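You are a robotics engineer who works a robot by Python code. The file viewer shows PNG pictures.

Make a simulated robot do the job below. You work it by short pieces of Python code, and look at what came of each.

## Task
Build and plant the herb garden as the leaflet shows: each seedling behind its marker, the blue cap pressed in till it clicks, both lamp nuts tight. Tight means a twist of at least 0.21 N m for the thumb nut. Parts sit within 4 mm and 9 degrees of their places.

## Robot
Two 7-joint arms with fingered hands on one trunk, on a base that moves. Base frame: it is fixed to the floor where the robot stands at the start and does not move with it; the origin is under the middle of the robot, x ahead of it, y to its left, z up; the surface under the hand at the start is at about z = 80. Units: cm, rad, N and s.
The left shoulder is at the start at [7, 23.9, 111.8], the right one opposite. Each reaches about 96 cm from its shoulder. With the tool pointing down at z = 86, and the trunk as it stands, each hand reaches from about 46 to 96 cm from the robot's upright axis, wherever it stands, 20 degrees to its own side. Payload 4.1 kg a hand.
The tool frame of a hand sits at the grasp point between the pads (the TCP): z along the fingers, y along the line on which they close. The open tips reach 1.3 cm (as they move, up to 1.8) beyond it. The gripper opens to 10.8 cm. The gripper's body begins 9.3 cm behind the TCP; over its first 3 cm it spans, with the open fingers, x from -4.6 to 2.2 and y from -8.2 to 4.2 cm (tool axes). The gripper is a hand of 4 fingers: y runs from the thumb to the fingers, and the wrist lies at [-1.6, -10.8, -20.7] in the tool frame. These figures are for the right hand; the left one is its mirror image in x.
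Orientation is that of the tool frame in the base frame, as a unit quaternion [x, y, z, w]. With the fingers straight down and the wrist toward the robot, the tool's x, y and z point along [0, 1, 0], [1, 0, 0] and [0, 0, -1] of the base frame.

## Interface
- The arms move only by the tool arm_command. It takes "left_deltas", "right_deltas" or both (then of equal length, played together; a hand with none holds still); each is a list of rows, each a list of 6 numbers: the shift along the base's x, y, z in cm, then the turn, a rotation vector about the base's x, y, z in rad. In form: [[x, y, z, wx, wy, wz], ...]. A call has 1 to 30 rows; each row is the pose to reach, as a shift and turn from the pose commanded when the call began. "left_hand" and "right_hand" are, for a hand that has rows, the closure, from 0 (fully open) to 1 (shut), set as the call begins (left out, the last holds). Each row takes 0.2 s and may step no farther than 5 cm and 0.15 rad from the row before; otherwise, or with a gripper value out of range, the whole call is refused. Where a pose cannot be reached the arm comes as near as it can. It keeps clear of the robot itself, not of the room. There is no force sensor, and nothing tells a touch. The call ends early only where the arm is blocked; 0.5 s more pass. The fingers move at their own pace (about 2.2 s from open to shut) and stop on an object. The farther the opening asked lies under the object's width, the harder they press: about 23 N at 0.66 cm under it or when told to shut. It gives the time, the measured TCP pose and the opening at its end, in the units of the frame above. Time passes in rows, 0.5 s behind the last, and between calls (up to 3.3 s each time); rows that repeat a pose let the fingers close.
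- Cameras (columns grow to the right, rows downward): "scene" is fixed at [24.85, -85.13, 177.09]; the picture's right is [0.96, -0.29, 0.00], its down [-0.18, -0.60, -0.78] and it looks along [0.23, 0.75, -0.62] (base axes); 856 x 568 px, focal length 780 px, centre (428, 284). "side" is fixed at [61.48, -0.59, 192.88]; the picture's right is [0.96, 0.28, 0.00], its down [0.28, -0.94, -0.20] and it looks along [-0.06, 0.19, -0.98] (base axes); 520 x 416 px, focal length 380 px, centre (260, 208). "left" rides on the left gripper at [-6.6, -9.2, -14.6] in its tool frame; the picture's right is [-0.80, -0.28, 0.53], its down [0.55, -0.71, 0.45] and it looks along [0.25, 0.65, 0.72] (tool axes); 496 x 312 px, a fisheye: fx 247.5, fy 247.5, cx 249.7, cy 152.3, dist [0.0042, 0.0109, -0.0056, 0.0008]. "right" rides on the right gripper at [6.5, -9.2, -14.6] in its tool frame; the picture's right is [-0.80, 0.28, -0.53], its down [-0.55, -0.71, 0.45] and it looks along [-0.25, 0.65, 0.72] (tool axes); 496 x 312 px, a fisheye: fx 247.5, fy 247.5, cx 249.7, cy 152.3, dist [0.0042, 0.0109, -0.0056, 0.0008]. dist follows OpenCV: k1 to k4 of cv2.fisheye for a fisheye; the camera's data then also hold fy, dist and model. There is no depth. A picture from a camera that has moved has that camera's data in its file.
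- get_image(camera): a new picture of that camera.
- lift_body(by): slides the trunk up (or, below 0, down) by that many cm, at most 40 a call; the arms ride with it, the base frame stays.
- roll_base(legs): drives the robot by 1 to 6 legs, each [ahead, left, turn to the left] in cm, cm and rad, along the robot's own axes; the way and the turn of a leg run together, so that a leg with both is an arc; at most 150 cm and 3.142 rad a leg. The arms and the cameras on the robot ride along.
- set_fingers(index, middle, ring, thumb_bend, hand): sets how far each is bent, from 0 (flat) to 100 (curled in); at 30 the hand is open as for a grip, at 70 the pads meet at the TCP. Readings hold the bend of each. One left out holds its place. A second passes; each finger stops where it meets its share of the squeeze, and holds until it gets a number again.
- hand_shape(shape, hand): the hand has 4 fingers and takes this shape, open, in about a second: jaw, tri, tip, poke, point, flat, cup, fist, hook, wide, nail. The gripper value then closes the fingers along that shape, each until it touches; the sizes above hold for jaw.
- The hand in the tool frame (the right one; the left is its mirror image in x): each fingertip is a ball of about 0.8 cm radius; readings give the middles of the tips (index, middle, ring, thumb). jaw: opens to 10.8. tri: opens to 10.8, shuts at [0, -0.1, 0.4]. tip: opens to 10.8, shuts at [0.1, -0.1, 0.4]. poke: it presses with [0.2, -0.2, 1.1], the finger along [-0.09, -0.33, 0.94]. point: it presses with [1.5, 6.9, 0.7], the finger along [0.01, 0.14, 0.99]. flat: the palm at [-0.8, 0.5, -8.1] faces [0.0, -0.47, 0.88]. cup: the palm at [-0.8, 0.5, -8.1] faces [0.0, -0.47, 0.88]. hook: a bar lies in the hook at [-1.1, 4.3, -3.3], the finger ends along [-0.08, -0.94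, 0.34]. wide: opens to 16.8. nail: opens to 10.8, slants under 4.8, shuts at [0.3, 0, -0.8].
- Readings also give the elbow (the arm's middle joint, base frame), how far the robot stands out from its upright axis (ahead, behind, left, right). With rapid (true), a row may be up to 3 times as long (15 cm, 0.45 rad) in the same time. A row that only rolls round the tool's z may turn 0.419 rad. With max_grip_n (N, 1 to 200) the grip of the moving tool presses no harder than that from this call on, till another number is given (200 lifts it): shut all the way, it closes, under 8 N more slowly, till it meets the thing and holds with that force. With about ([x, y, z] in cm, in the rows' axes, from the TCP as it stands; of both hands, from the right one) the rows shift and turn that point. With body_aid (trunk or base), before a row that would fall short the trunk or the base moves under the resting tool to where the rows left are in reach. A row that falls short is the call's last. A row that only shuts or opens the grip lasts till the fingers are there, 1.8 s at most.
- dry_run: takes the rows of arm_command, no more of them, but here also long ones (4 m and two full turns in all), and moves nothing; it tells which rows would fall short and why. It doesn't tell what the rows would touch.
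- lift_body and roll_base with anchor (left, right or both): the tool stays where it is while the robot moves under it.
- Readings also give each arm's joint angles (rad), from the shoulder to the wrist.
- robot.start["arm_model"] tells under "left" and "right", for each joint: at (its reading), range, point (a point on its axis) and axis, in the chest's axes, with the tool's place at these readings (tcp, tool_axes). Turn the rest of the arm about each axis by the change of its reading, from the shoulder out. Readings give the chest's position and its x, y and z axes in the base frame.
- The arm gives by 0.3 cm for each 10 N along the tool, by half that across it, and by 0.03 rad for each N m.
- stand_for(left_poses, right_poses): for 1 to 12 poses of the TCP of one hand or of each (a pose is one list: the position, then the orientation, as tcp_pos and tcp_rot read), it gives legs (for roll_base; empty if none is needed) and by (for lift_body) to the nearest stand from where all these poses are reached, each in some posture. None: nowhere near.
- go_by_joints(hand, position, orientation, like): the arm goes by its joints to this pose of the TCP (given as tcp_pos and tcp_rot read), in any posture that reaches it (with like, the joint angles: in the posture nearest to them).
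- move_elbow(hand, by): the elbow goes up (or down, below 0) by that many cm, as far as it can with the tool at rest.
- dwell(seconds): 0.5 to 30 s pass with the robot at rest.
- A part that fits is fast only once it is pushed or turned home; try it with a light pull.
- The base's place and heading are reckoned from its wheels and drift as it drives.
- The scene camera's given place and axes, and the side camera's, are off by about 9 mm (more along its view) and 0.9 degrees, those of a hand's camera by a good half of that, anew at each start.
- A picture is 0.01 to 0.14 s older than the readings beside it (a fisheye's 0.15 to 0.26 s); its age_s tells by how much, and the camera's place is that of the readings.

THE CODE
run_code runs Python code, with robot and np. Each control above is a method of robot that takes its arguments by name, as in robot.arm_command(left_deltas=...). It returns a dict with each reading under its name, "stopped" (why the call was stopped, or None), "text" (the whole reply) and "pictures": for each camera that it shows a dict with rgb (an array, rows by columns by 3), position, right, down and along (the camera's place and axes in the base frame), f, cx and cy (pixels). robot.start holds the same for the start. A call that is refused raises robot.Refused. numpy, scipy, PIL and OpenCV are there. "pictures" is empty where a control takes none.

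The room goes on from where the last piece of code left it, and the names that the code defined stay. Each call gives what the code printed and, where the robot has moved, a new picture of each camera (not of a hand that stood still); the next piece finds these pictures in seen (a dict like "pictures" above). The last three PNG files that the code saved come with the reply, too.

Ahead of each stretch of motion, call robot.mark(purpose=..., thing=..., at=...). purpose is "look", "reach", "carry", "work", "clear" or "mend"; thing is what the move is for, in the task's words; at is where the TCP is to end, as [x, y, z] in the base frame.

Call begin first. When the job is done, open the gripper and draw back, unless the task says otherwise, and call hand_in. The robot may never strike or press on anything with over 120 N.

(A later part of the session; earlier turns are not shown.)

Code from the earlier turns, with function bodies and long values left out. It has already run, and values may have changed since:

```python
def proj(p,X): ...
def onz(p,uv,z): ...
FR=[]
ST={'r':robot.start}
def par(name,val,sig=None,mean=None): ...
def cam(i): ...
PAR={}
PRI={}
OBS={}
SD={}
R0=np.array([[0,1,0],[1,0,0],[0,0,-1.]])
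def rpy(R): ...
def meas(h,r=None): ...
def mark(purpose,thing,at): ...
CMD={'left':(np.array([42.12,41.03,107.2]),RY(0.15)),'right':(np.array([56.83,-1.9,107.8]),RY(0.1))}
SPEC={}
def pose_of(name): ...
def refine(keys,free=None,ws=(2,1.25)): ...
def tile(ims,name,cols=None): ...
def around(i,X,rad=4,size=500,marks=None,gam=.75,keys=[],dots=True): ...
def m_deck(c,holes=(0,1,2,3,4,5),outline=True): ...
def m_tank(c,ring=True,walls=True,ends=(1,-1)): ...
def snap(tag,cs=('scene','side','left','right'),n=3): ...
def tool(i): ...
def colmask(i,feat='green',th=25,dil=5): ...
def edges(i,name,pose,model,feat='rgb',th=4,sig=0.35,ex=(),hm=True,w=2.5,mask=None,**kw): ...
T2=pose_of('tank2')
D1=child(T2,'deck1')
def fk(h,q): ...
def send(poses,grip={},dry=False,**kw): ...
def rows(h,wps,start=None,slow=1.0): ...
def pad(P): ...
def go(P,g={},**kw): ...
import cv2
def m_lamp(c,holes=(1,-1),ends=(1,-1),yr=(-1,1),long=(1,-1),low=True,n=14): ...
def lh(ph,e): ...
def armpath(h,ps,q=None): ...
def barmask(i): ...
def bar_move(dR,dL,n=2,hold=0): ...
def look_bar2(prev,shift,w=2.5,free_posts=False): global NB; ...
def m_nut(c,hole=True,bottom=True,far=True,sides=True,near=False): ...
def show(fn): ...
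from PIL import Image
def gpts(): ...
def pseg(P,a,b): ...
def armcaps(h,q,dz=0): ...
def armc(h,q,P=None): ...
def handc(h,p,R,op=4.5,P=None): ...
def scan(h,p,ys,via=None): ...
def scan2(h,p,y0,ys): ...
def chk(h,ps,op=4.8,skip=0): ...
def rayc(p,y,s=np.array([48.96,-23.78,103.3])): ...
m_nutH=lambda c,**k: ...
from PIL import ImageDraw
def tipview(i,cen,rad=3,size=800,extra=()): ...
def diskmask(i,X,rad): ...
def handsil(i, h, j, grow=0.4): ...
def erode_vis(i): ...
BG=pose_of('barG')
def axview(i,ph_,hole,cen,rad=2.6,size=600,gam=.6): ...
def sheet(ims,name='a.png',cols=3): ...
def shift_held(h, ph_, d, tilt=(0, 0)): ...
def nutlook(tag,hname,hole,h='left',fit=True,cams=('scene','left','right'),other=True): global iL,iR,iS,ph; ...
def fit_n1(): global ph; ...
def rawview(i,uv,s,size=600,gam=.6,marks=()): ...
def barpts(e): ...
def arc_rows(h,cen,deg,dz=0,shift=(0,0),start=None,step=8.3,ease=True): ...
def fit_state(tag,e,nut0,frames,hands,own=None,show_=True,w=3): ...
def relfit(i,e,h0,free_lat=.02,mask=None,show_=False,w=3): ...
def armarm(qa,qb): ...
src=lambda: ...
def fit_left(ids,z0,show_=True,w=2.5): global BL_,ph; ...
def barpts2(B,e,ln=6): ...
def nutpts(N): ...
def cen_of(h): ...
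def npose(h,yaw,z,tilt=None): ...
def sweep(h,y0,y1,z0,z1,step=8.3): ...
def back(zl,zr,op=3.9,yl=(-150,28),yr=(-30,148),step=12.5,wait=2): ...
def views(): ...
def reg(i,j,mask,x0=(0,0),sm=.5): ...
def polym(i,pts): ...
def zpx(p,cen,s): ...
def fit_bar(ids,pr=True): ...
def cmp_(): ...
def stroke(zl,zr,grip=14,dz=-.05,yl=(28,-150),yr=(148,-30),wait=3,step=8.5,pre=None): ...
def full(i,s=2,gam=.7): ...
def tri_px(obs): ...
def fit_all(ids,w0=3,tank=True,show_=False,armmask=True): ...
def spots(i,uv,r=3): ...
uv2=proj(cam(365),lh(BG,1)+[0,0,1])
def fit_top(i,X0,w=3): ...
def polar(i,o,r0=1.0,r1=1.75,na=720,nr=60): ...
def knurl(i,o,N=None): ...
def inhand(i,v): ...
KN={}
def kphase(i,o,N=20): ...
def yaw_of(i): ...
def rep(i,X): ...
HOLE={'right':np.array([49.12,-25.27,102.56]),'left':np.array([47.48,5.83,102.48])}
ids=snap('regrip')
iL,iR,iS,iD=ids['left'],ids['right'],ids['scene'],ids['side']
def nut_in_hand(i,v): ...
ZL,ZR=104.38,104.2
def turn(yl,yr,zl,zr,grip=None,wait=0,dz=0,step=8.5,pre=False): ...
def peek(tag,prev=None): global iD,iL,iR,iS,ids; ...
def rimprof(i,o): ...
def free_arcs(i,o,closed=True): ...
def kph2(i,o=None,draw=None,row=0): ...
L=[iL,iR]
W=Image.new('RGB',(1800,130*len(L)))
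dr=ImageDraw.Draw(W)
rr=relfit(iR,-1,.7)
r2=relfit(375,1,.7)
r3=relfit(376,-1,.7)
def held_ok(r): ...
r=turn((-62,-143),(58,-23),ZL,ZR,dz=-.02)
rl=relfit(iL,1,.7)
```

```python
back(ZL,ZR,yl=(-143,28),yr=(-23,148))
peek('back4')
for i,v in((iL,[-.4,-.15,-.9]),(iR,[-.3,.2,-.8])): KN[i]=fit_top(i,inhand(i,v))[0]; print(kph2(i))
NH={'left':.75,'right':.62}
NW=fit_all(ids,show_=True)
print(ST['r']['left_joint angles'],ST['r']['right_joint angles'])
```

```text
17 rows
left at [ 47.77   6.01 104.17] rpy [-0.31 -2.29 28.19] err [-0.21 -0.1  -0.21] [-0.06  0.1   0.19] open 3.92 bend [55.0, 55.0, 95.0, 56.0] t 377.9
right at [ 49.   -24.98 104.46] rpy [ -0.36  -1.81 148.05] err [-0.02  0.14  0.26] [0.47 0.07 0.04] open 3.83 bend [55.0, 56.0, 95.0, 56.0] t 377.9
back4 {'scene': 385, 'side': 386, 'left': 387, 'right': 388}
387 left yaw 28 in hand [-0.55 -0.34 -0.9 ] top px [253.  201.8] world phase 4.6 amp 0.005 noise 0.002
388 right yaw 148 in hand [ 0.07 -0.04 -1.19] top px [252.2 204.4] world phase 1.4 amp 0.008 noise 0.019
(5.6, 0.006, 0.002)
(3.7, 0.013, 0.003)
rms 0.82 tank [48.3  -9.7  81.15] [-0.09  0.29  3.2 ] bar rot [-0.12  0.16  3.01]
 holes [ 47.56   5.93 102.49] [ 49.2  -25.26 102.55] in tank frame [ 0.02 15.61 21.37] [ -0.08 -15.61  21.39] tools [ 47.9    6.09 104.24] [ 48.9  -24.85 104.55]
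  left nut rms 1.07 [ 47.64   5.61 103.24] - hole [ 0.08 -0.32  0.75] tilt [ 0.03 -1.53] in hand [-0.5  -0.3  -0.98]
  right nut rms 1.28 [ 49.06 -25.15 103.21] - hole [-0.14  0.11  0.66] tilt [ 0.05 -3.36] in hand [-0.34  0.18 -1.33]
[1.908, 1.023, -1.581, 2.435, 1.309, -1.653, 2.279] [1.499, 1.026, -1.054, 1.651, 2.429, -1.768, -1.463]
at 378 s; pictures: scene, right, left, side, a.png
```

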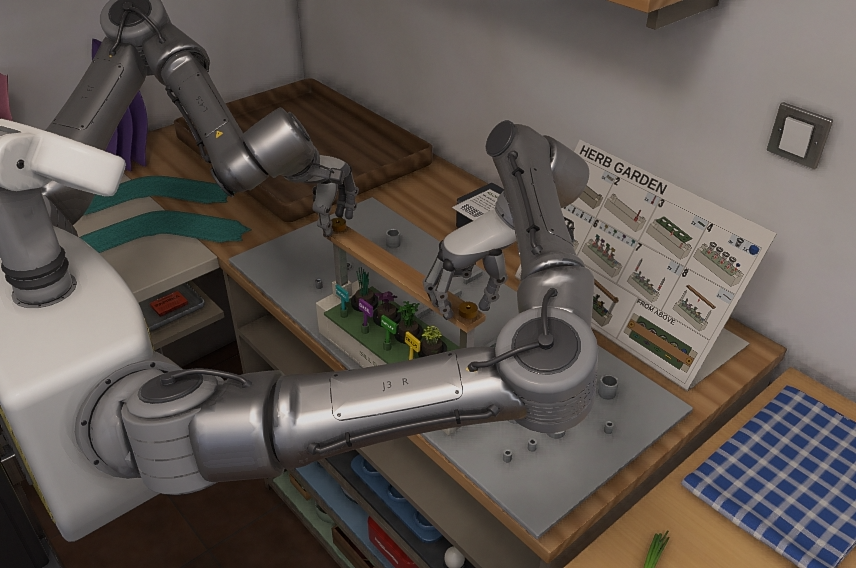

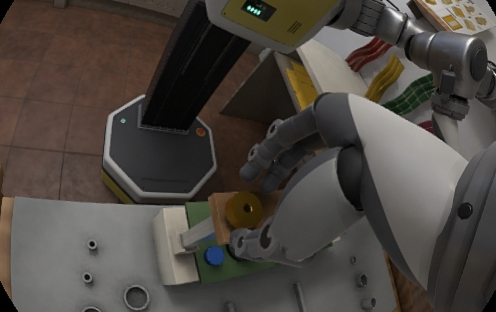

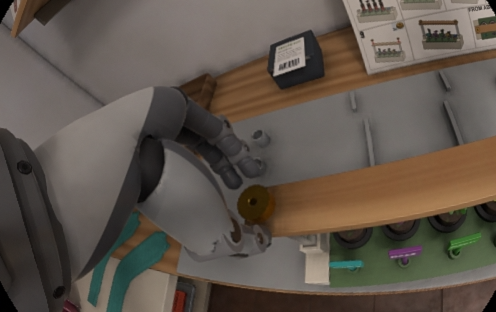

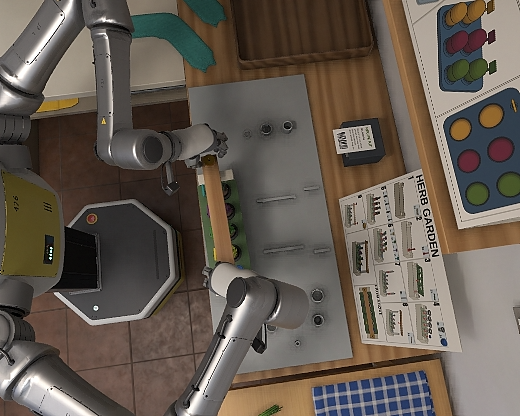

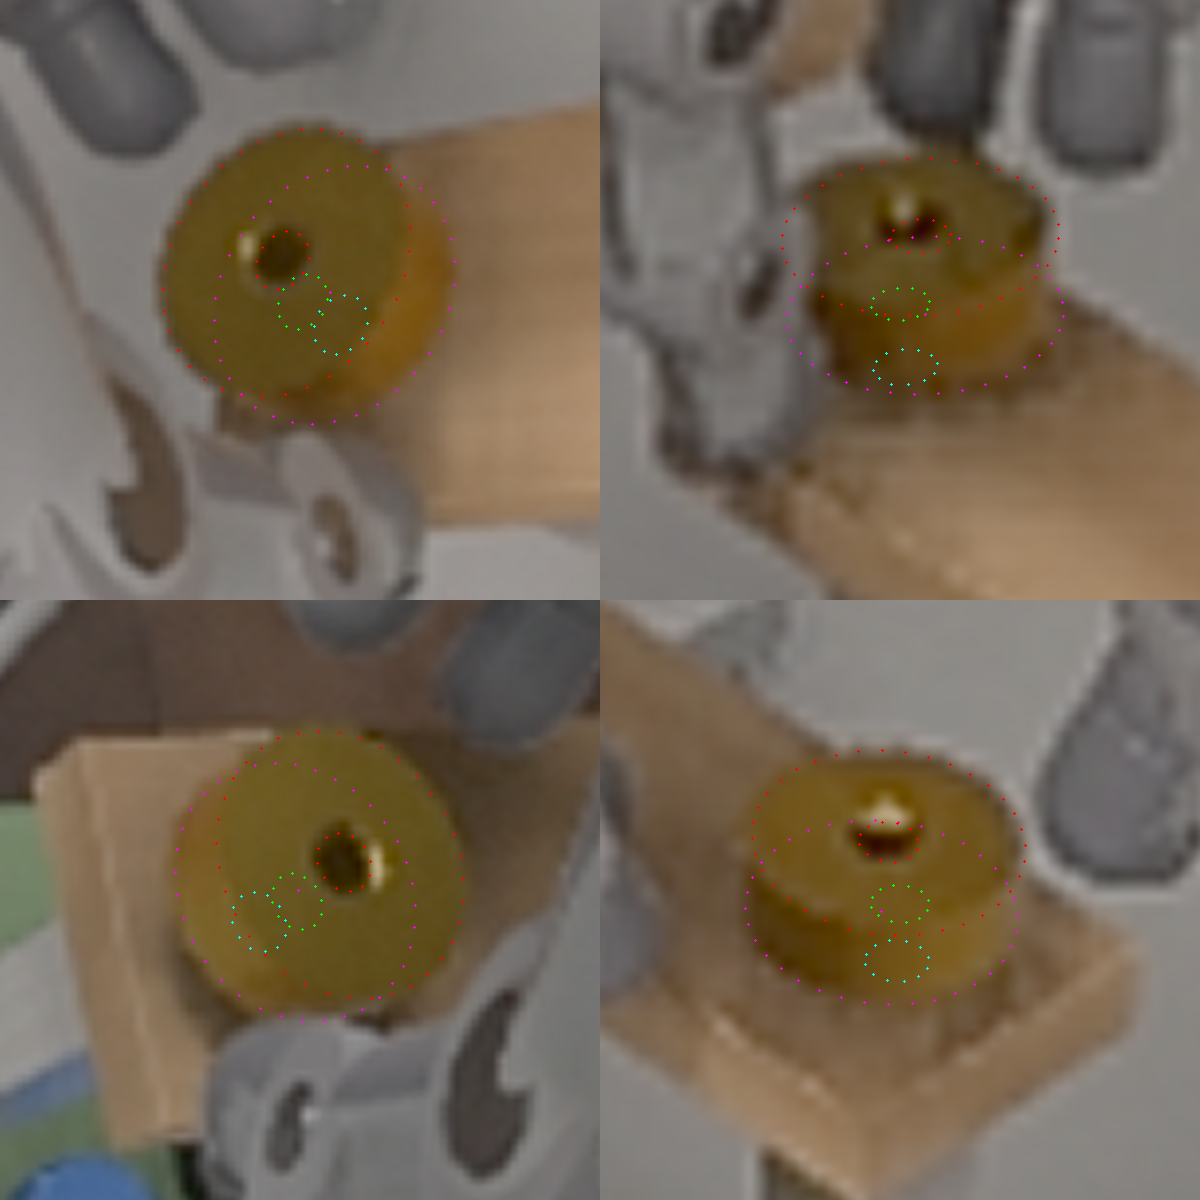

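```python
import io,contextlib
EZ={'left':([-150,30],[-.15,-.15]),'right':([-30,58,121,150],[.03,.1,.2,.32])}
NH={'left':.76,'right':.65}
def zcmd(h,yaw,nh,press=.04):
    return HOLE[h][2]+max(nh+.92,1.27)-np.interp(yaw,*EZ[h])-press
def sweep2(h,y0,y1,n0,n1,step=8.5,press=.04):
    n=int(np.ceil(abs(y1-y0)/step))+1; v=np.ones(n); v[0]=v[-1]=.5; s=np.cumsum(v)/v.sum()
    return [npose(h,y0+(y1-y0)*a,zcmd(h,y0+(y1-y0)*a,n0+(n1-n0)*a,press)) for a in s]
YS={'left':(30,-150),'right':(150,-30)}
PITCH=.1
def quiet(f,*a,**k):
    with contextlib.redirect_stdout(io.StringIO()): return f(*a,**k)
def toppx(i,v):
    o,e=fit_top(i,inhand(i,v)); KN[i]=o; return proj(cam(i),o[0]+o[1]@[0,0,PAR['ndim'][1]]),e
def do_stroke(grip=12,wait=4,hands=('left','right'),ys=None):
    ys=ys or YS; P={}
    for h in hands:
        y0,y1=ys[h]; d=PITCH*abs(y1-y0)/360
        P[h]=[npose(h,y0,zcmd(h,y0,NH[h]))]*wait+sweep2(h,y0,y1,NH[h],NH[h]-d); NH[h]-=d
    mark('work','both thumb nuts' if len(hands)==2 else 'thumb nut',P[hands[-1]][-1][0])
    r=quiet(go,P,{h:1.0 for h in hands},max_grip_n=grip)
    ii=quiet(snap,'stroke',('left','right')); ok=held_ok(r) if len(hands)==2 else True
    for h in hands:
        px,e=toppx(ii[h],[-.45,-.15 if h=='left' else .2,-.95]); t=np.array(r[h+'_fingertips'])
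        print(' end',h,'err',(meas(h)[0]-CMD[h][0]).round(2),'open',r[h+'_opening'],'tips y',t[[0,1,3],1],'px',px.round(1),'rms %.1f'%e)
        if np.abs(px-[250.5,203]).max()>7 or e>2: ok=False
    return ok,ii
def do_back(hands=('left','right'),ys=None,to_=None,op=3.95):
    ys=ys or YS; P={}
    for h in hands:
        y0,y1=ys[h]; y0=y0 if to_ is None else to_[h]
        P[h]=[CMD[h]]*2+sweep2(h,y1,y0,NH[h],NH[h],step=12.5,press=-.02)
    mark('reach','thumb nuts (new grip)',P[hands[-1]][-1][0])
    quiet(go,P,{h:1-op/10.8 for h in hands},rapid=True)
    global ids,iL,iR,iS,iD
    ids=quiet(snap,'back'); iL,iR,iS,iD=ids['left'],ids['right'],ids['scene'],ids['side']
    NW=quiet(fit_all,ids); ok=True
    for h,e_ in(('left',1),('right',-1)):
        t,R=tool(ids[h]); v=(R@R0.T).T@(NW[h]()[0]-t); d=NW[h]()[0]-lh(BG,e_); KN[ids[h]]=NW[h]()
        print(' open',h,'nut-hole',d.round(2),'model %.2f'%NH[h],'in hand',v.round(2),'hole',lh(BG,e_).round(2),'phase',kph2(ids[h],fit_top(ids[h],NW[h]()[0])[0]))
        if h in hands and np.hypot(v[0]+.4,v[1])>.6: ok=False
    print(' tank',PAR['tank2'][:2].round(2),'%.1f'%np.degrees(PAR['tank2'][5]),'t',ST['r']['time'])
    return ok
YS0={'left':(28,-150),'right':(148,-30)}
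for k in range(2):
    ok,ii=do_stroke(ys=YS0 if k==0 else YS)
    if not ok: print('stop: grip'); break
    if not do_back(): print('stop: centring'); break
sheet([rawview(iL,(255,203),45),rawview(iS,uv2,16),rawview(iR,(245,203),45),rawview(iS,(468,310),16)],cols=2)
```

```text
end left err [-0.05  0.14 -0.21] open 1.73 tips y [ 1.53  1.25 -2.05] px [251.4 202.4] rms 1.5
 end right err [-0.    0.12 -0.  ] open 1.8 tips y [ 1.79  1.34 -1.83] px [248.5 201.5] rms 0.7
Traceback (most recent call last):
  File "code238", line 34, in do_back
    quiet(go,P,{h:1-op/10.8 for h in hands},rapid=True)
    ~~~~~^^^^^^^^^^^^^^^^^^^^^^^^^^^^^^^^^^^^^^^^^^^^^^
  File "code238", line 12, in quiet
    with contextlib.redirect_stdout(io.StringIO()): return f(*a,**k)
                                                           ~^^^^^^^^
  File "code94", line 14, in go
    r=send(pad(P),g,**kw); print(len(pad(P)[next(iter(P))]),'rows'); [state(h) for h in P]; return r
  File "code48", line 9, in send
    if 'every row is in reach' not in d['text']: print(d['text']); raise RuntimeError('dry run: not in reach; nothing moved in this call')
                                                                   ^^^^^^^^^^^^^^^^^^^^^^^^^^^^^^^^^^^^^^^^^^^^^^^^^^^^^^^^^^^^^^^^^^^^^^^
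RuntimeError: dry run: not in reach; nothing moved in this call
at 384 s; pictures: scene, right, left, side
```

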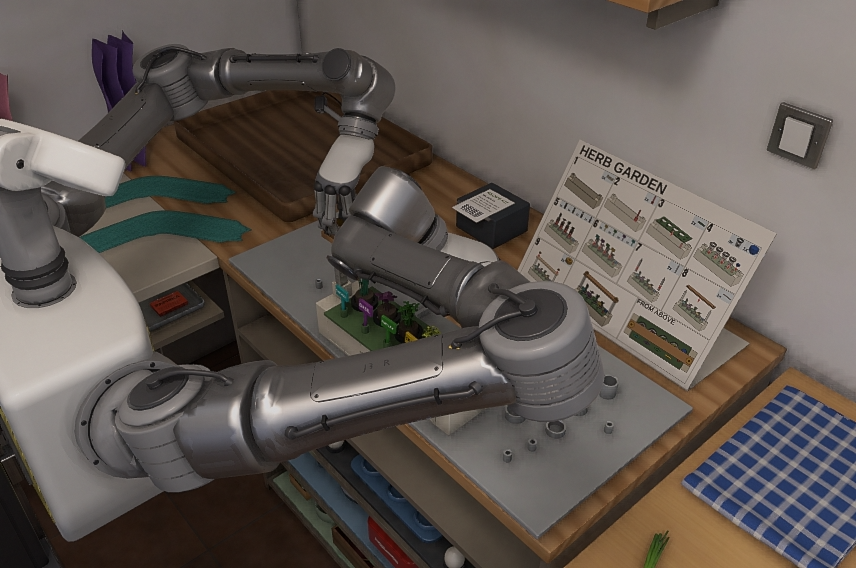

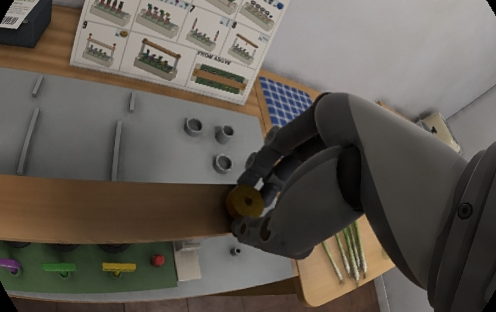

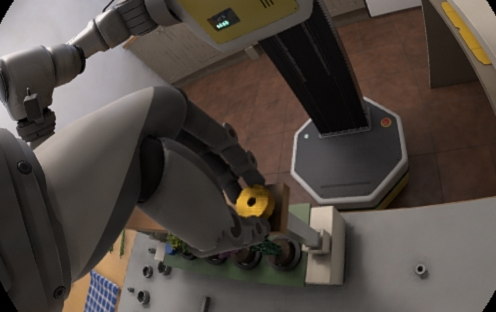

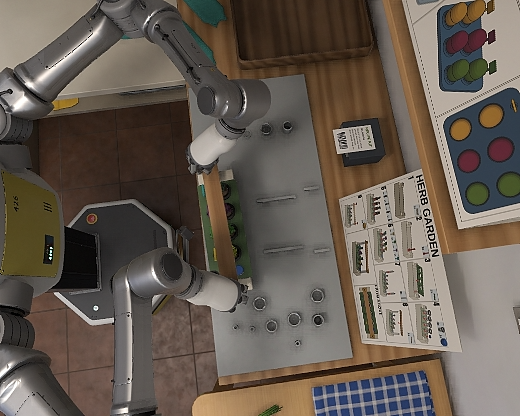

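```python
def back_rows(to_,hands=('left','right'),step=12.5,press=-.02):
    return pad({h:[CMD[h]]*2+sweep2(h,float(rpy(CMD[h][1])[2]),to_[h],NH[h],NH[h],step=step,press=press) for h in hands})
for to_ in ({'left':30,'right':150},{'left':28,'right':148},{'left':25,'right':145}):
    print(to_,send(back_rows(to_),dry=True)['text'][:600],'\n')
print(ST['r']['left_joint angles'],ST['r']['right_joint angles'],NH)
for h,q in((h,np.array(armpath(h,back_rows({'left':30,'right':150})[h]))) for h in('left','right')): print(h,q.min(0).round(2),q.max(0).round(2))
```

```text
{'left': 30, 'right': 150} right hand would fall short: row 18 (row 18: joint 3, 5, 7 at its end (1 is at the shoulder); short by 0.2 cm and 1.187 rad; another posture of the arm reaches the last pose; with body_aid the robot looks for a place from which the rows are in reach)
left fingertips at the last pose, as now bent (base frame): [[42.9, 25.7, 103.8], [41.2, 26.6, 103.8], [38.6, 26.1, 111.3], [39.9, 23.5, 103.8]]
right fingertips at the last pose, as now bent (base frame): [[53.1, -3.6, 103.5], [53.8, -1.8, 103.6], [55.8, -0.3, 111.0], [56.7, -3.0, 103.6]] 

{'left': 28, 'right': 148} every row is in reach
left fingertips at the last pose, as now bent (base frame): [[42.9, 25.7, 103.8], [41.2, 26.6, 103.8], [38.6, 26.2, 111.3], [39.8, 23.5, 103.8]]
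right fingertips at the last pose, as now bent (base frame): [[53.0, -3.5, 103.5], [53.8, -1.7, 103.6], [55.9, -0.3, 111.0], [56.8, -3.0, 103.6]] 

{'left': 25, 'right': 145} every row is in reach
left fingertips at the last pose, as now bent (base frame): [[43.0, 25.6, 103.8], [41.4, 26.6, 103.8], [38.7, 26.3, 111.3], [39.8, 23.6, 103.8]]
right fingertips at the last pose, as now bent (base frame): [[53.0, -3.4, 103.5], [53.9, -1.6, 103.6], [56.1, -0.3, 111.0], [56.7, -3.1, 103.6]] 

[1.585, 0.937, -1.145, 1.684, 2.468, -1.66, -1.424] [1.723, 1.173, -1.44, 2.44, 1.244, -1.714, 2.138] {'left': 0.7105555555555556, 'right': 0.6005555555555556}
left [ 1.58  0.93 -1.66  1.67  1.07 -1.67 -1.43] [ 1.96  1.34 -1.15  2.48  2.47 -0.68  2.31]
right [ 1.52  1.02 -1.45  1.64  1.11 -1.77 -1.51] [ 1.72  1.45 -1.11  2.46  2.44 -0.82  2.13]
at 384 s; pictures: scene, side
```

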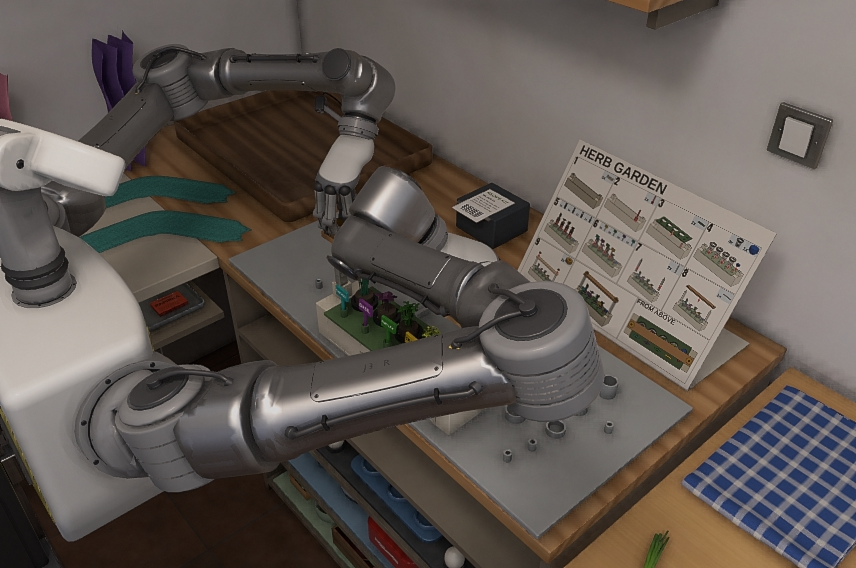

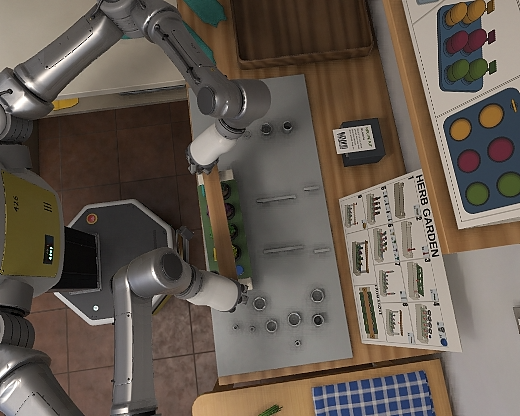

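```python
YS=YS0
if do_back():
    ok,ii=do_stroke()
    if not ok: print('stop: grip')
    elif not do_back(): print('stop: centring')
sheet([rawview(iL,(255,203),45),rawview(iS,uv2,16),rawview(iR,(245,203),45),rawview(iS,(468,310),16)],cols=2)
```

```text
open left nut-hole [ 0.08 -0.14  0.69] model 0.71 in hand [-0.53 -0.22 -1.01] hole [ 47.57   5.86 102.46] phase (12.8, 0.007, 0.003)
 open right nut-hole [0.04 0.24 0.42] model 0.60 in hand [-0.28  0.16 -0.94] hole [ 49.1  -25.33 102.63] phase (9.9, 0.013, 0.004)
 tank [48.31 -9.69] 2.9 t 389.0
!! left grip off 1.8 [[-0.78, 0.82, 0.19], [0.89, 1.47, 0.47], [2.79, -0.48, -7.08], [0.23, -2.38, 0.5]]
!! right grip off 0.0 [[0.92, 0.51, 0.38], [-0.95, 0.2, 0.39], [-2.73, -0.42, -7.06], [0.17, -0.33, 0.14]]
 end left err [-0.16  0.61 -0.05] open 1.8 tips y [ 0.82  1.47 -2.38] px [252.4 201.1] rms 2.0
 end right err [0.25 0.35 0.25] open 0.0 tips y [ 0.51  0.2  -0.33] px [249.3 206.9] rms 1.0
stop: grip
at 396 s; pictures: scene, right, left, side, a.png
```

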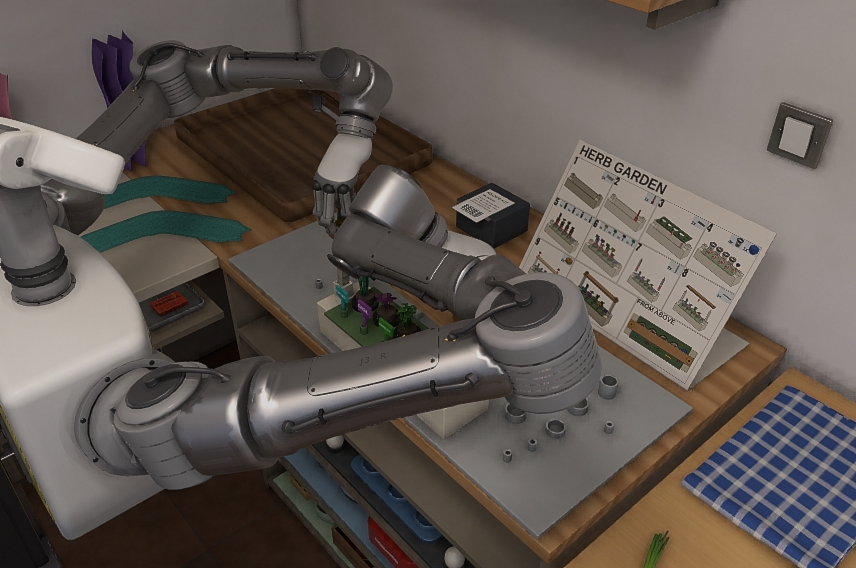

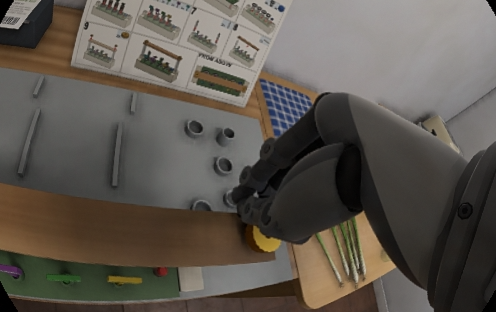

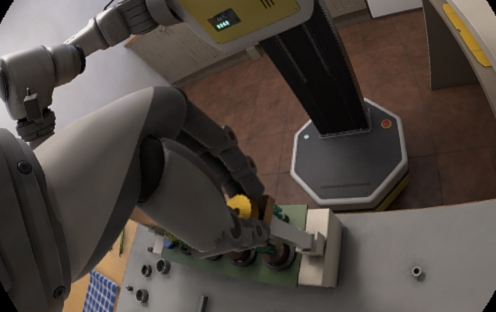

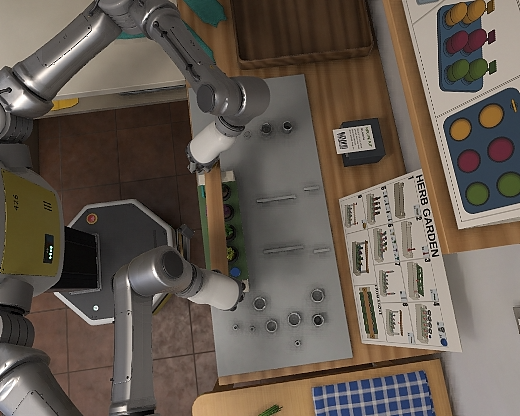

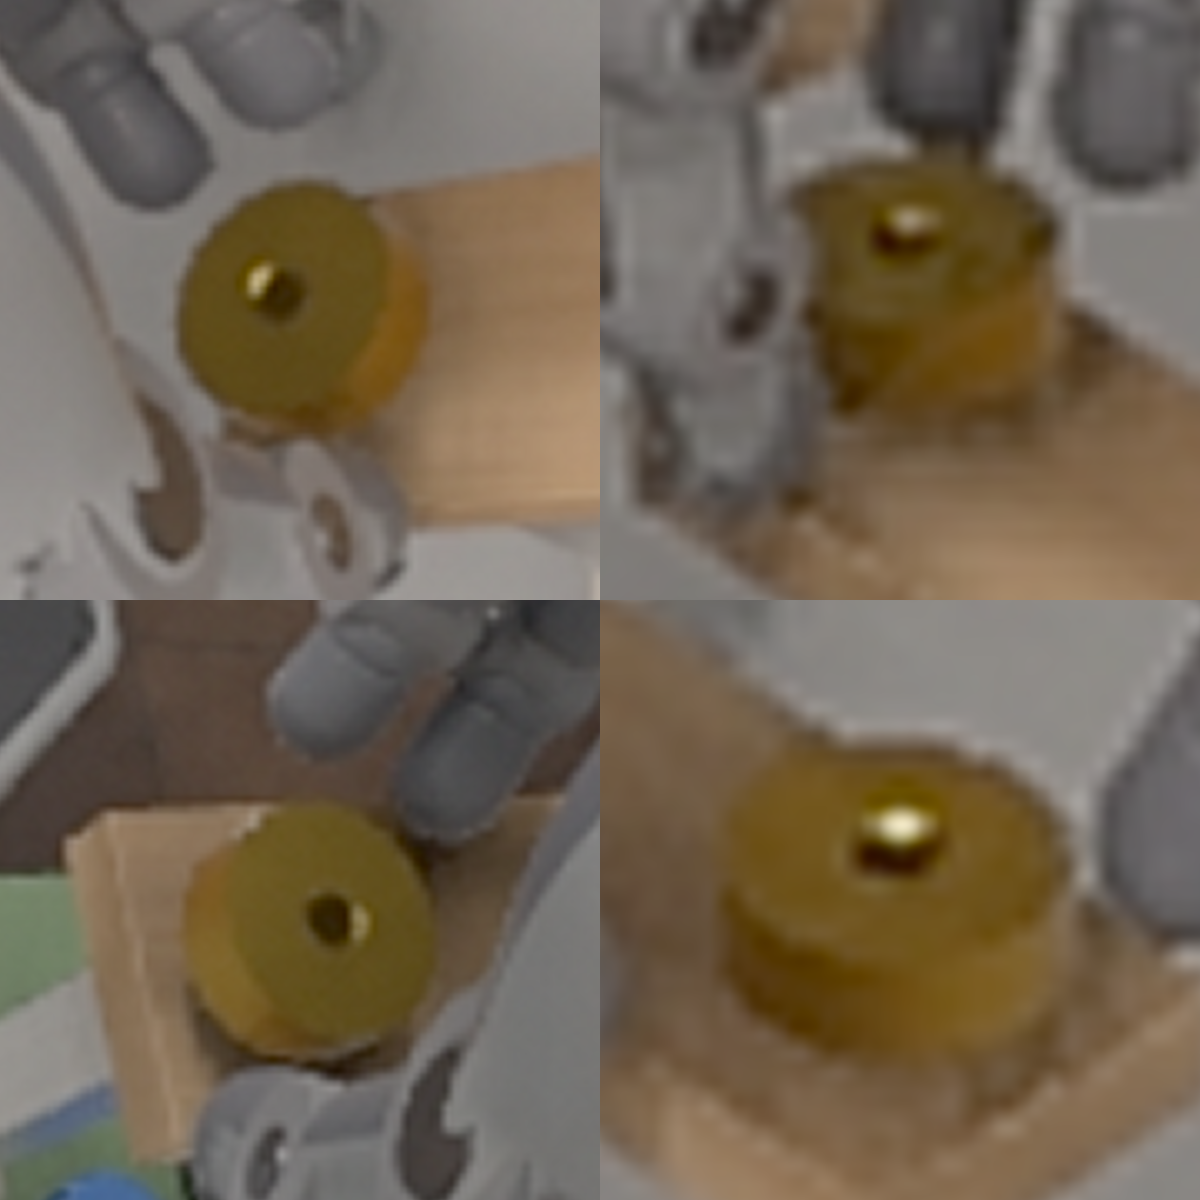

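```python
ids_b=dict(ids); ids=snap('mishap2'); iL,iR,iS,iD=ids['left'],ids['right'],ids['scene'],ids['side']
print(ST['r']['text'][:900]); print(CMD['left'][0],meas('left')[0],CMD['right'][0],meas('right')[0])
sheet([full(iL,1.8),full(iR,1.8)],'a.png',2)
sheet([rawview(ids_b['side'],(228,232),80,900),rawview(iD,(228,232),80,900)],'b.png',2)
sheet([rawview(381,(400,330),115,900),rawview(iS,(400,330),115,900)],'c.png',2)
```

```text
mishap2 {'scene': 397, 'side': 398, 'left': 399, 'right': 400}
time: 395.3
left_tcp_pos: [40.79, 24.57, 104.12]
left_tcp_rot: [0.953, -0.303, -0.008, 0.021]
left_opening: 1.8
left_shape: tri
left_bend: [71.0, 64.0, 100.0, 59.0]
left_fingertips: [[-0.78, 0.82, 0.19], [0.89, 1.47, 0.47], [2.79, -0.48, -7.08], [0.23, -2.38, 0.5]]
left_joint angles: [1.599, 0.953, -1.171, 1.691, 2.48, -1.642, -1.428]
left_elbow: [17.62, 47.34, 123.34]
right_tcp_pos: [55.37, -2.88, 104.21]
right_tcp_rot: [0.743, 0.67, 0.011, 0.009]
right_opening: 0.0
right_shape: tri
right_bend: [70.0, 71.0, 100.0, 72.0]
right_fingertips: [[0.92, 0.51, 0.38], [-0.95, 0.2, 0.39], [-2.73, -0.42, -7.06], [0.17, -0.33, 0.14]]
right_joint angles: [1.752, 1.176, -1.478, 2.438, 1.241, -1.688, 2.138]
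right_elbow: [49.39, -37.7, 128.18]
left joints allow a turn about the tool's z of: [1.745, -4.887]
right joints allow a turn about the tool's z of: [1.047, -4.887]
trunk travel left (down, up): [-6
[ 47.41   5.24 104.17] [ 47.26   5.86 104.12] [ 49.16 -25.5  103.96] [ 49.41 -25.15 104.21]
at 399 s; pictures: a.png, b.png, c.png
```

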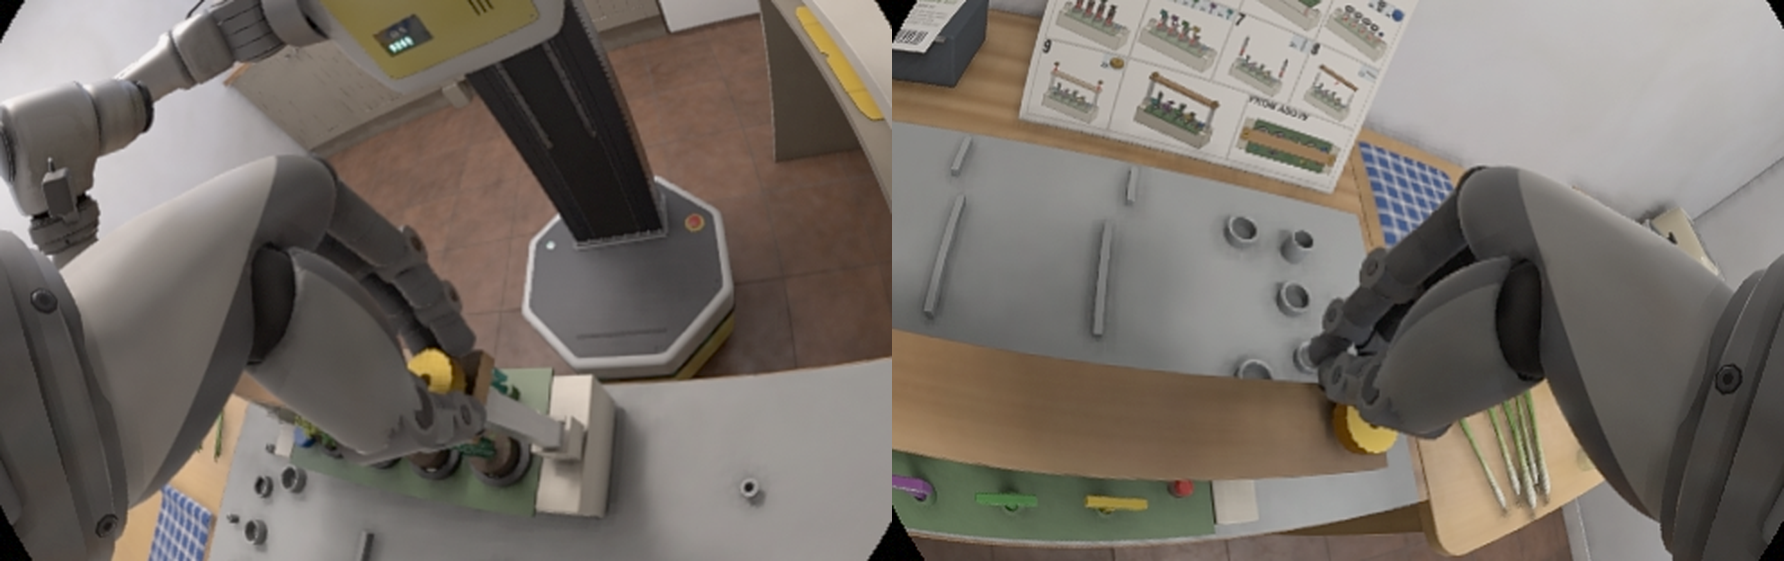

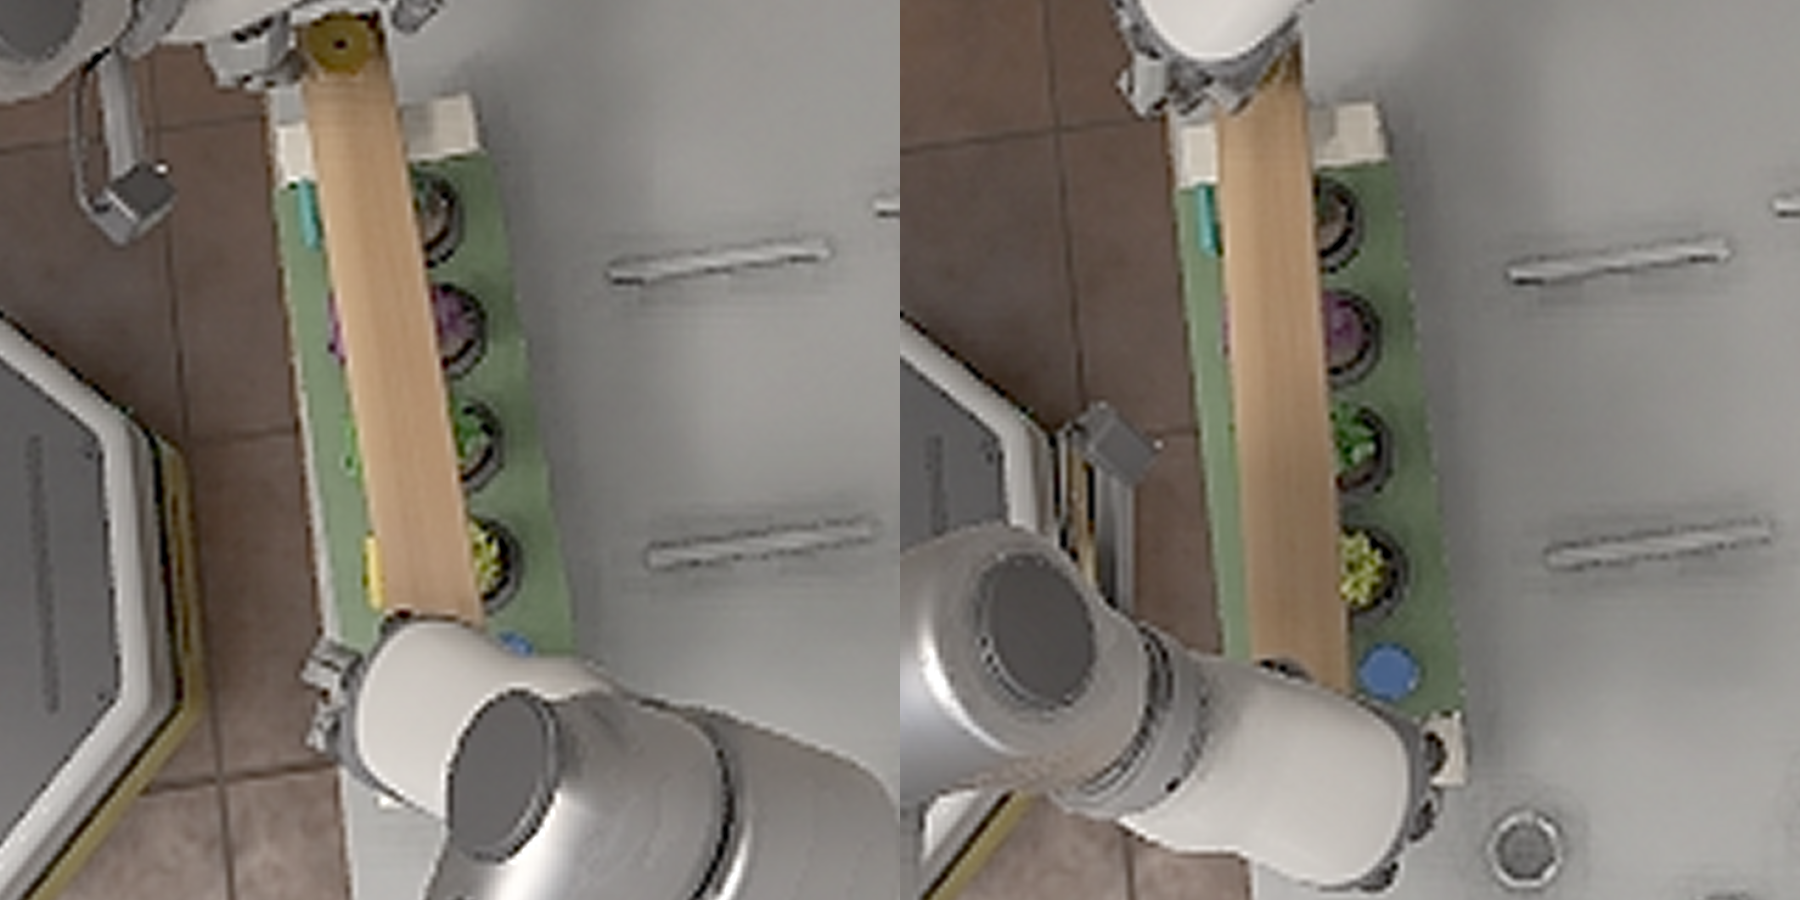

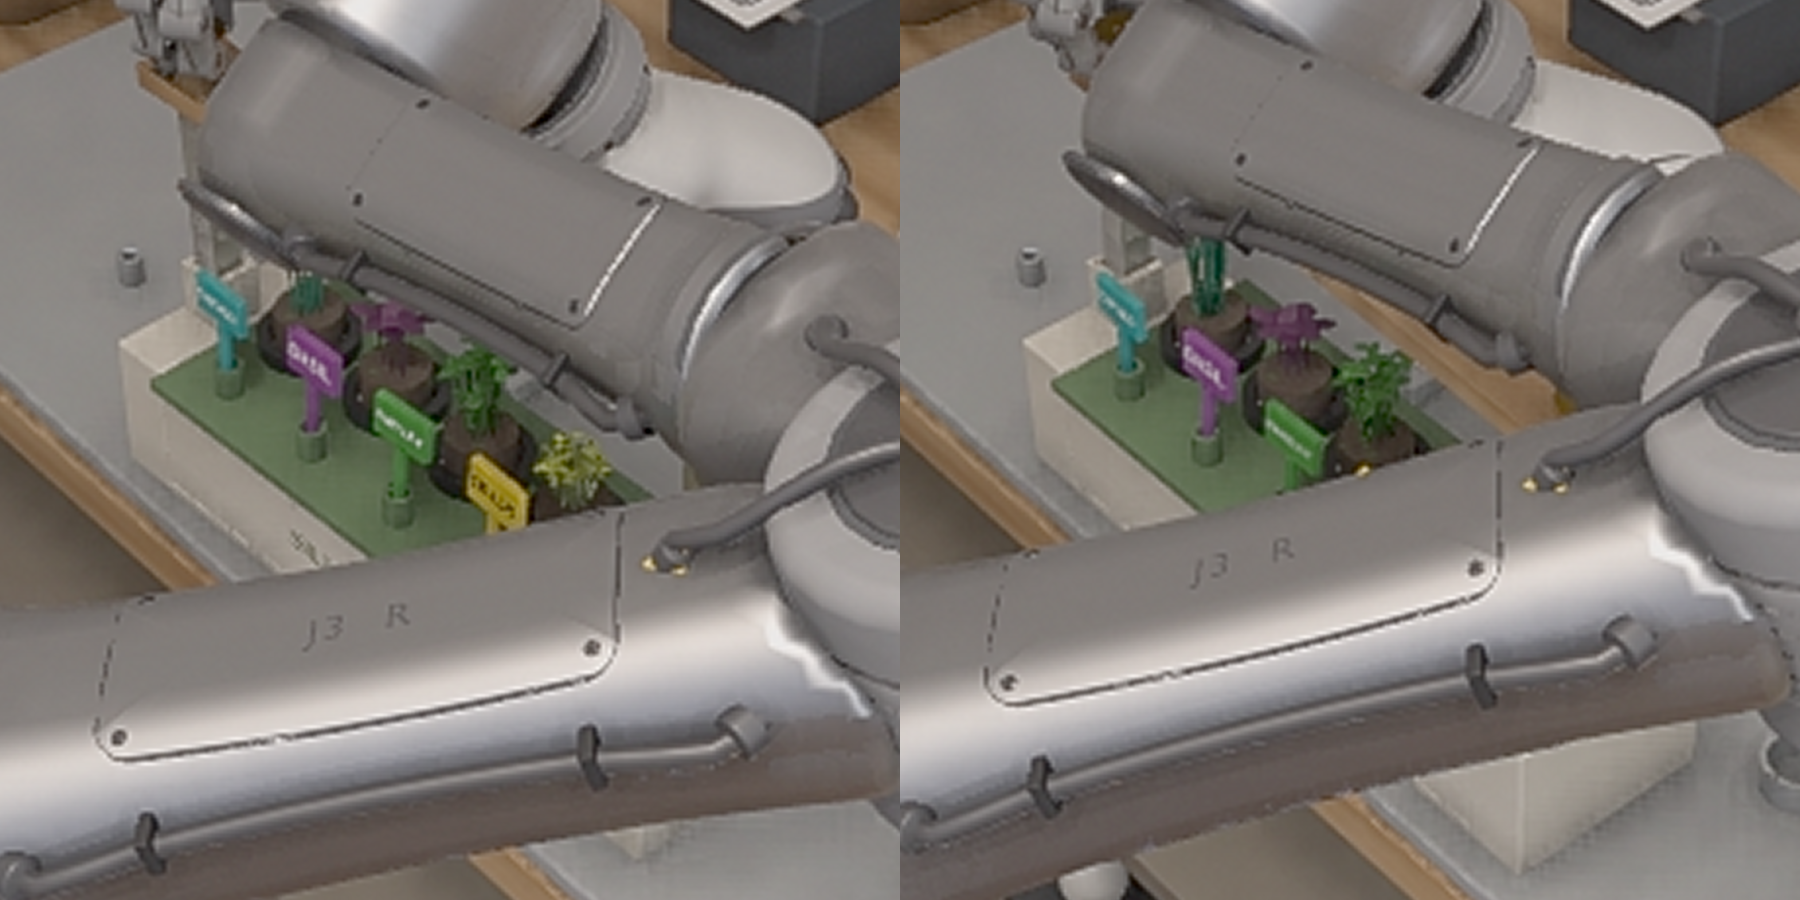

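```python
tool(iL); tool(iR)
print('right nut top',onz(cam(iR),(263.5,237.5),104.0),'left nut top',onz(cam(iL),(239.5,206),104.15))
OBS.clear(); SPEC.clear()
PRI['tank2']=(np.r_[48.05,-9.8,81.13,-.0026,0,.03],np.array([.5,.5,.2,.01,.04,.03])); PAR['tank2'][:]=PRI['tank2'][0]
kt=[]
for c,i in ids.items():
    m=np.zeros(FR[i]['rgb'].shape[:2],'u1')
    for h in('left','right'):
        if h!=c: m|=handsil(i,h,ids[h],.3)
    if c=='scene': m[330:]=1; m[:,385:]=1
    kt.append(edges(i,'deck',D1,m_deck,feat='green',w=4,holes=(),mask=barmask(i)|m,th=7))
refine(kt,['tank2'],ws=(3,2))
for c,i in ids.items():
    if c in('left','right'): kt.append(edges(i,'tank',T2,m_tank,ring=False,w=2.5,ends={'right':(-1,)}.get(c,(1,)),walls=False,mask=colmask(i,th=14)|barmask(i)))
e=refine(kt,['tank2','f%d'%iL,'f%d'%iR],ws=(2,1.5,1.2)); t,R=T2()
print(e,PAR['tank2'][:3],np.degrees(PAR['tank2'][3:]),np.degrees(SD['tank2'][3:]),'rest holes',t+R@[0,15.6,21.4],t+R@[0,-15.6,21.4])
print(PAR['tdim'],PAR['matFL'],PAR['matFR'])
tile([around(iS,np.array([48,-9,88]),22,620,keys=[k for k in kt if k[0]==iS]),around(iD,np.array([48,-9,88]),22,620,keys=[k for k in kt if k[0]==iD]),around(iL,np.array([48,2,86]),14,620,keys=[k for k in kt if k[0]==iL])],'a.png',3)
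```

```text
right nut top [ 46.76 -25.67 104.  ] left nut top [ 47.89   5.35 104.15]
0.6724921446172539 [48.02 -9.82 81.  ] [ 0.02 -0.75  0.47] [0.22 0.49 0.11] rest holes [ 47.61   5.77 102.41] [ 47.86 -25.43 102.4 ]
[ 17.2    4.99   7.04  14.05   6.55   0.46  15.6    1.27   0.85   9.93  -2.25 -11.57   1.65   1.28   1.92] [41.51 39.   80.69] [ 41.74 -48.81  80.7 ]
at 399 s; pictures: a.png
```

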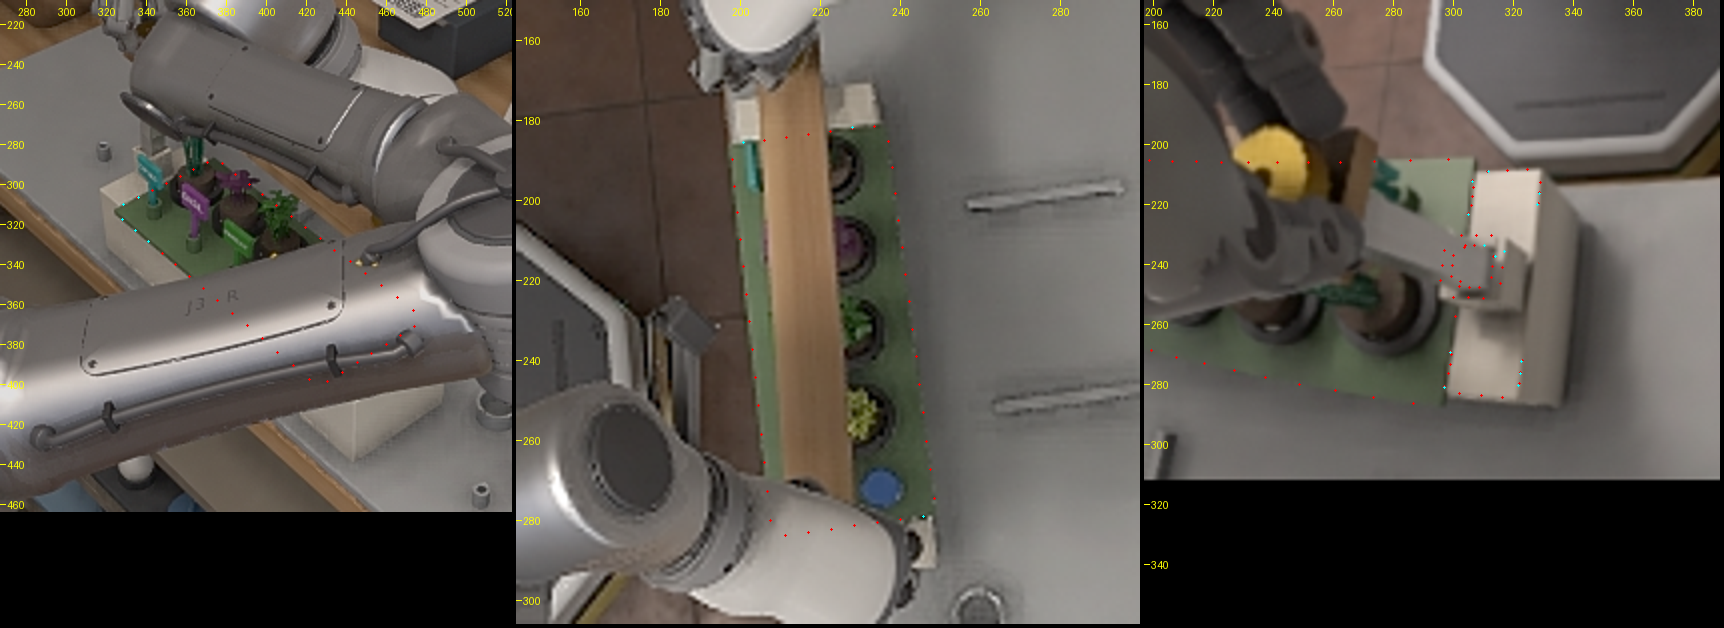

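```python
p,R=CMD['right']
Pr=[(p,R)]+rows('right',[(p+[2.3,.3,.1],R,.6,.3),(p+[2.3,.3,2.6],R,1.5,0)])
mark('mend','first thumb nut (take the thumb off it)',Pr[-1][0])
go({'left':[CMD['left']],'right':Pr},{'left':1-4.5/10.8})
ids=snap('mend2'); iL,iR,iS,iD=ids['left'],ids['right'],ids['scene'],ids['side']
PAR['tank2'][:]=[48.1,-9.8,81.13,0,0,.01]; PAR['barG'][:]=[48.0,-9.8,102.52,0,0,.01]
def fit_all(ids,w0=3,tank=True,show_=False,scene=True):
    iL,iR,iS,iD=ids['left'],ids['right'],ids['scene'],ids['side']; OBS.clear(); SPEC.clear()
    for i in (iL,iR): tool(i)
    PRI['barG']=(np.r_[PAR['barG'][:2],102.52,-.002,0,PAR['barG'][5]],np.array([.4,.4,.04,.003,.03,.02])); PRI['tank2']=(np.r_[PAR['tank2'][:2],81.13,-.0026,0,PAR['tank2'][5]],np.array([.3,.3,.04,.002,.004,.02]))
    kb=[];kt=[]; nl,nr=lh(BG,1)+[0,0,1.1],lh(BG,-1)+[0,0,1.1]; AMK={}
    for c,i in ids.items():
        m=np.zeros(FR[i]['rgb'].shape[:2],'u1')
        for h in('left','right'):
            if h!=c: m|=handsil(i,h,ids[h],.3)
        if c in('scene','side'):
            cc=cam(i); am=np.zeros_like(m)
            for h in('left','right'):
                for a,b,r in armcaps(h,np.array(ST['r'][h+'_joint angles']))[:4]+[(fk(h,np.array(ST['r'][h+'_joint angles']))[2][3],)*2+(8.5,)]:
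                    for s in np.linspace(0,1,12):
                        x=a+(b-a)*s; uv=proj(cc,x); cv2.circle(am,(int(uv[0]),int(uv[1])),int((r+.3)*cc['f']/np.linalg.norm(x-cc['position'])),1,-1)
            m|=am; AMK[c]=am
        mm=m|diskmask(i,nl,1.9)|diskmask(i,nr,1.9); hc=c in('left','right')
        kb.append(edges(i,'barG',BG,m_lamp,w=w0*(1.5 if hc else 1),th=3,holes=(),ends={'left':(1,),'right':(-1,)}.get(c,(1,-1)),mask=mm,n=40,low=c!='side'))
        kt.append(edges(i,'deck',D1,m_deck,feat='green',w=3,holes=(),mask=barmask(i)|m,th=7))
        kt.append(edges(i,'tank',T2,m_tank,ring=False,w=2.5,ends={'right':(-1,)}.get(c,(1,)),walls=False,mask=colmask(i,th=14)|barmask(i)|m))
    refine(kb,['barG'],ws=(w0,2))
    e=refine(kb+kt,['barG','f%d'%iL,'f%d'%iR]+(['tank2'] if tank else []),ws=(2,1.5,1.2))
    t,R=T2()
    print('rms %.2f'%e,'tank',PAR['tank2'][:3],np.degrees(PAR['tank2'][3:]),'bar rot',np.degrees(PAR['barG'][3:]))
    print(' holes',lh(BG,1),lh(BG,-1),'in tank frame',R.T@(lh(BG,1)-t),R.T@(lh(BG,-1)-t),'tools',tool(iL)[0],tool(iR)[0])
    out={}
    for h,i,e_ in(('left',iL,1),('right',iR,-1)):
        nn='nw'+h; par(nn,np.r_[lh(BG,e_)+[0,0,NH[h]],0,0,0],[.1,.1,.3,.03,.03,.001]); Nn=pose_of(nn)
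        kn=[edges(i,nn,Nn,m_nut,feat='rgb',w=3,th=3,near=True)]
        kn.append(edges(iS,nn,Nn,m_nut,feat='rgb',w=2,th=3,near=True,hole=False,mask=handsil(iS,h,i,-.1)|AMK['scene']))
        er=refine(kn,[nn],ws=(2,1.5,1.2)); tt,RR=tool(i); out[h]=Nn
        print(' ',h,'nut rms %.2f'%er,Nn()[0],'- hole',Nn()[0]-lh(BG,e_),'tilt',np.degrees(Nn()[1][:2,2]),'in hand',(RR@R0.T).T@(Nn()[0]-tt))
    if show_: sheet([axview(i,out[h],lh(BG,e_),lh(BG,e_)+[0,0,.8],rad=3.) for h,e_,i in(('left',1,iL),('left',1,iS),('right',-1,iR),('right',-1,iS))],cols=2)
    return out
NH={'left':.66,'right':.48}
NW=fit_all(ids,w0=4,show_=True)
```

```text
8 rows
left at [ 47.32   5.31 104.07] rpy [  -0.09   -2.32 -150.  ] err [-0.09  0.07 -0.1 ] [-0.14 -0.18  0.01] open 4.53 bend [53.0, 53.0, 95.0, 52.0] t 401.9
right at [ 51.54 -24.97 106.67] rpy [  0.32  -1.52 -29.92] err [0.08 0.23 0.11] [ 0.27 -0.18  0.09] open 0.0 bend [70.0, 72.0, 100.0, 73.0] t 401.9
mend2 {'scene': 401, 'side': 402, 'left': 403, 'right': 404}
rms 0.86 tank [48.06 -9.97 81.12] [-0.12 -0.01 -0.1 ] bar rot [-0.03  0.58 -0.43]
 holes [ 48.24   5.66 102.53] [ 48.01 -25.56 102.55] in tank frame [ 0.16 15.59 21.44] [ -0.02 -15.64  21.4 ] tools [ 47.05   5.41 104.15] [ 51.44 -25.1  106.53]
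  left nut rms 1.18 [ 48.2    5.9  103.35] - hole [-0.04  0.23  0.82] tilt [-0.13  2.18] in hand [-1.27  0.15 -0.76]
  right nut rms 0.96 [ 48.11 -25.44 103.25] - hole [0.1  0.13 0.7 ] tilt [-0.8  1.8] in hand [-2.8  -1.96 -3.2 ]
at 402 s; pictures: scene, right, left, side, a.png
```

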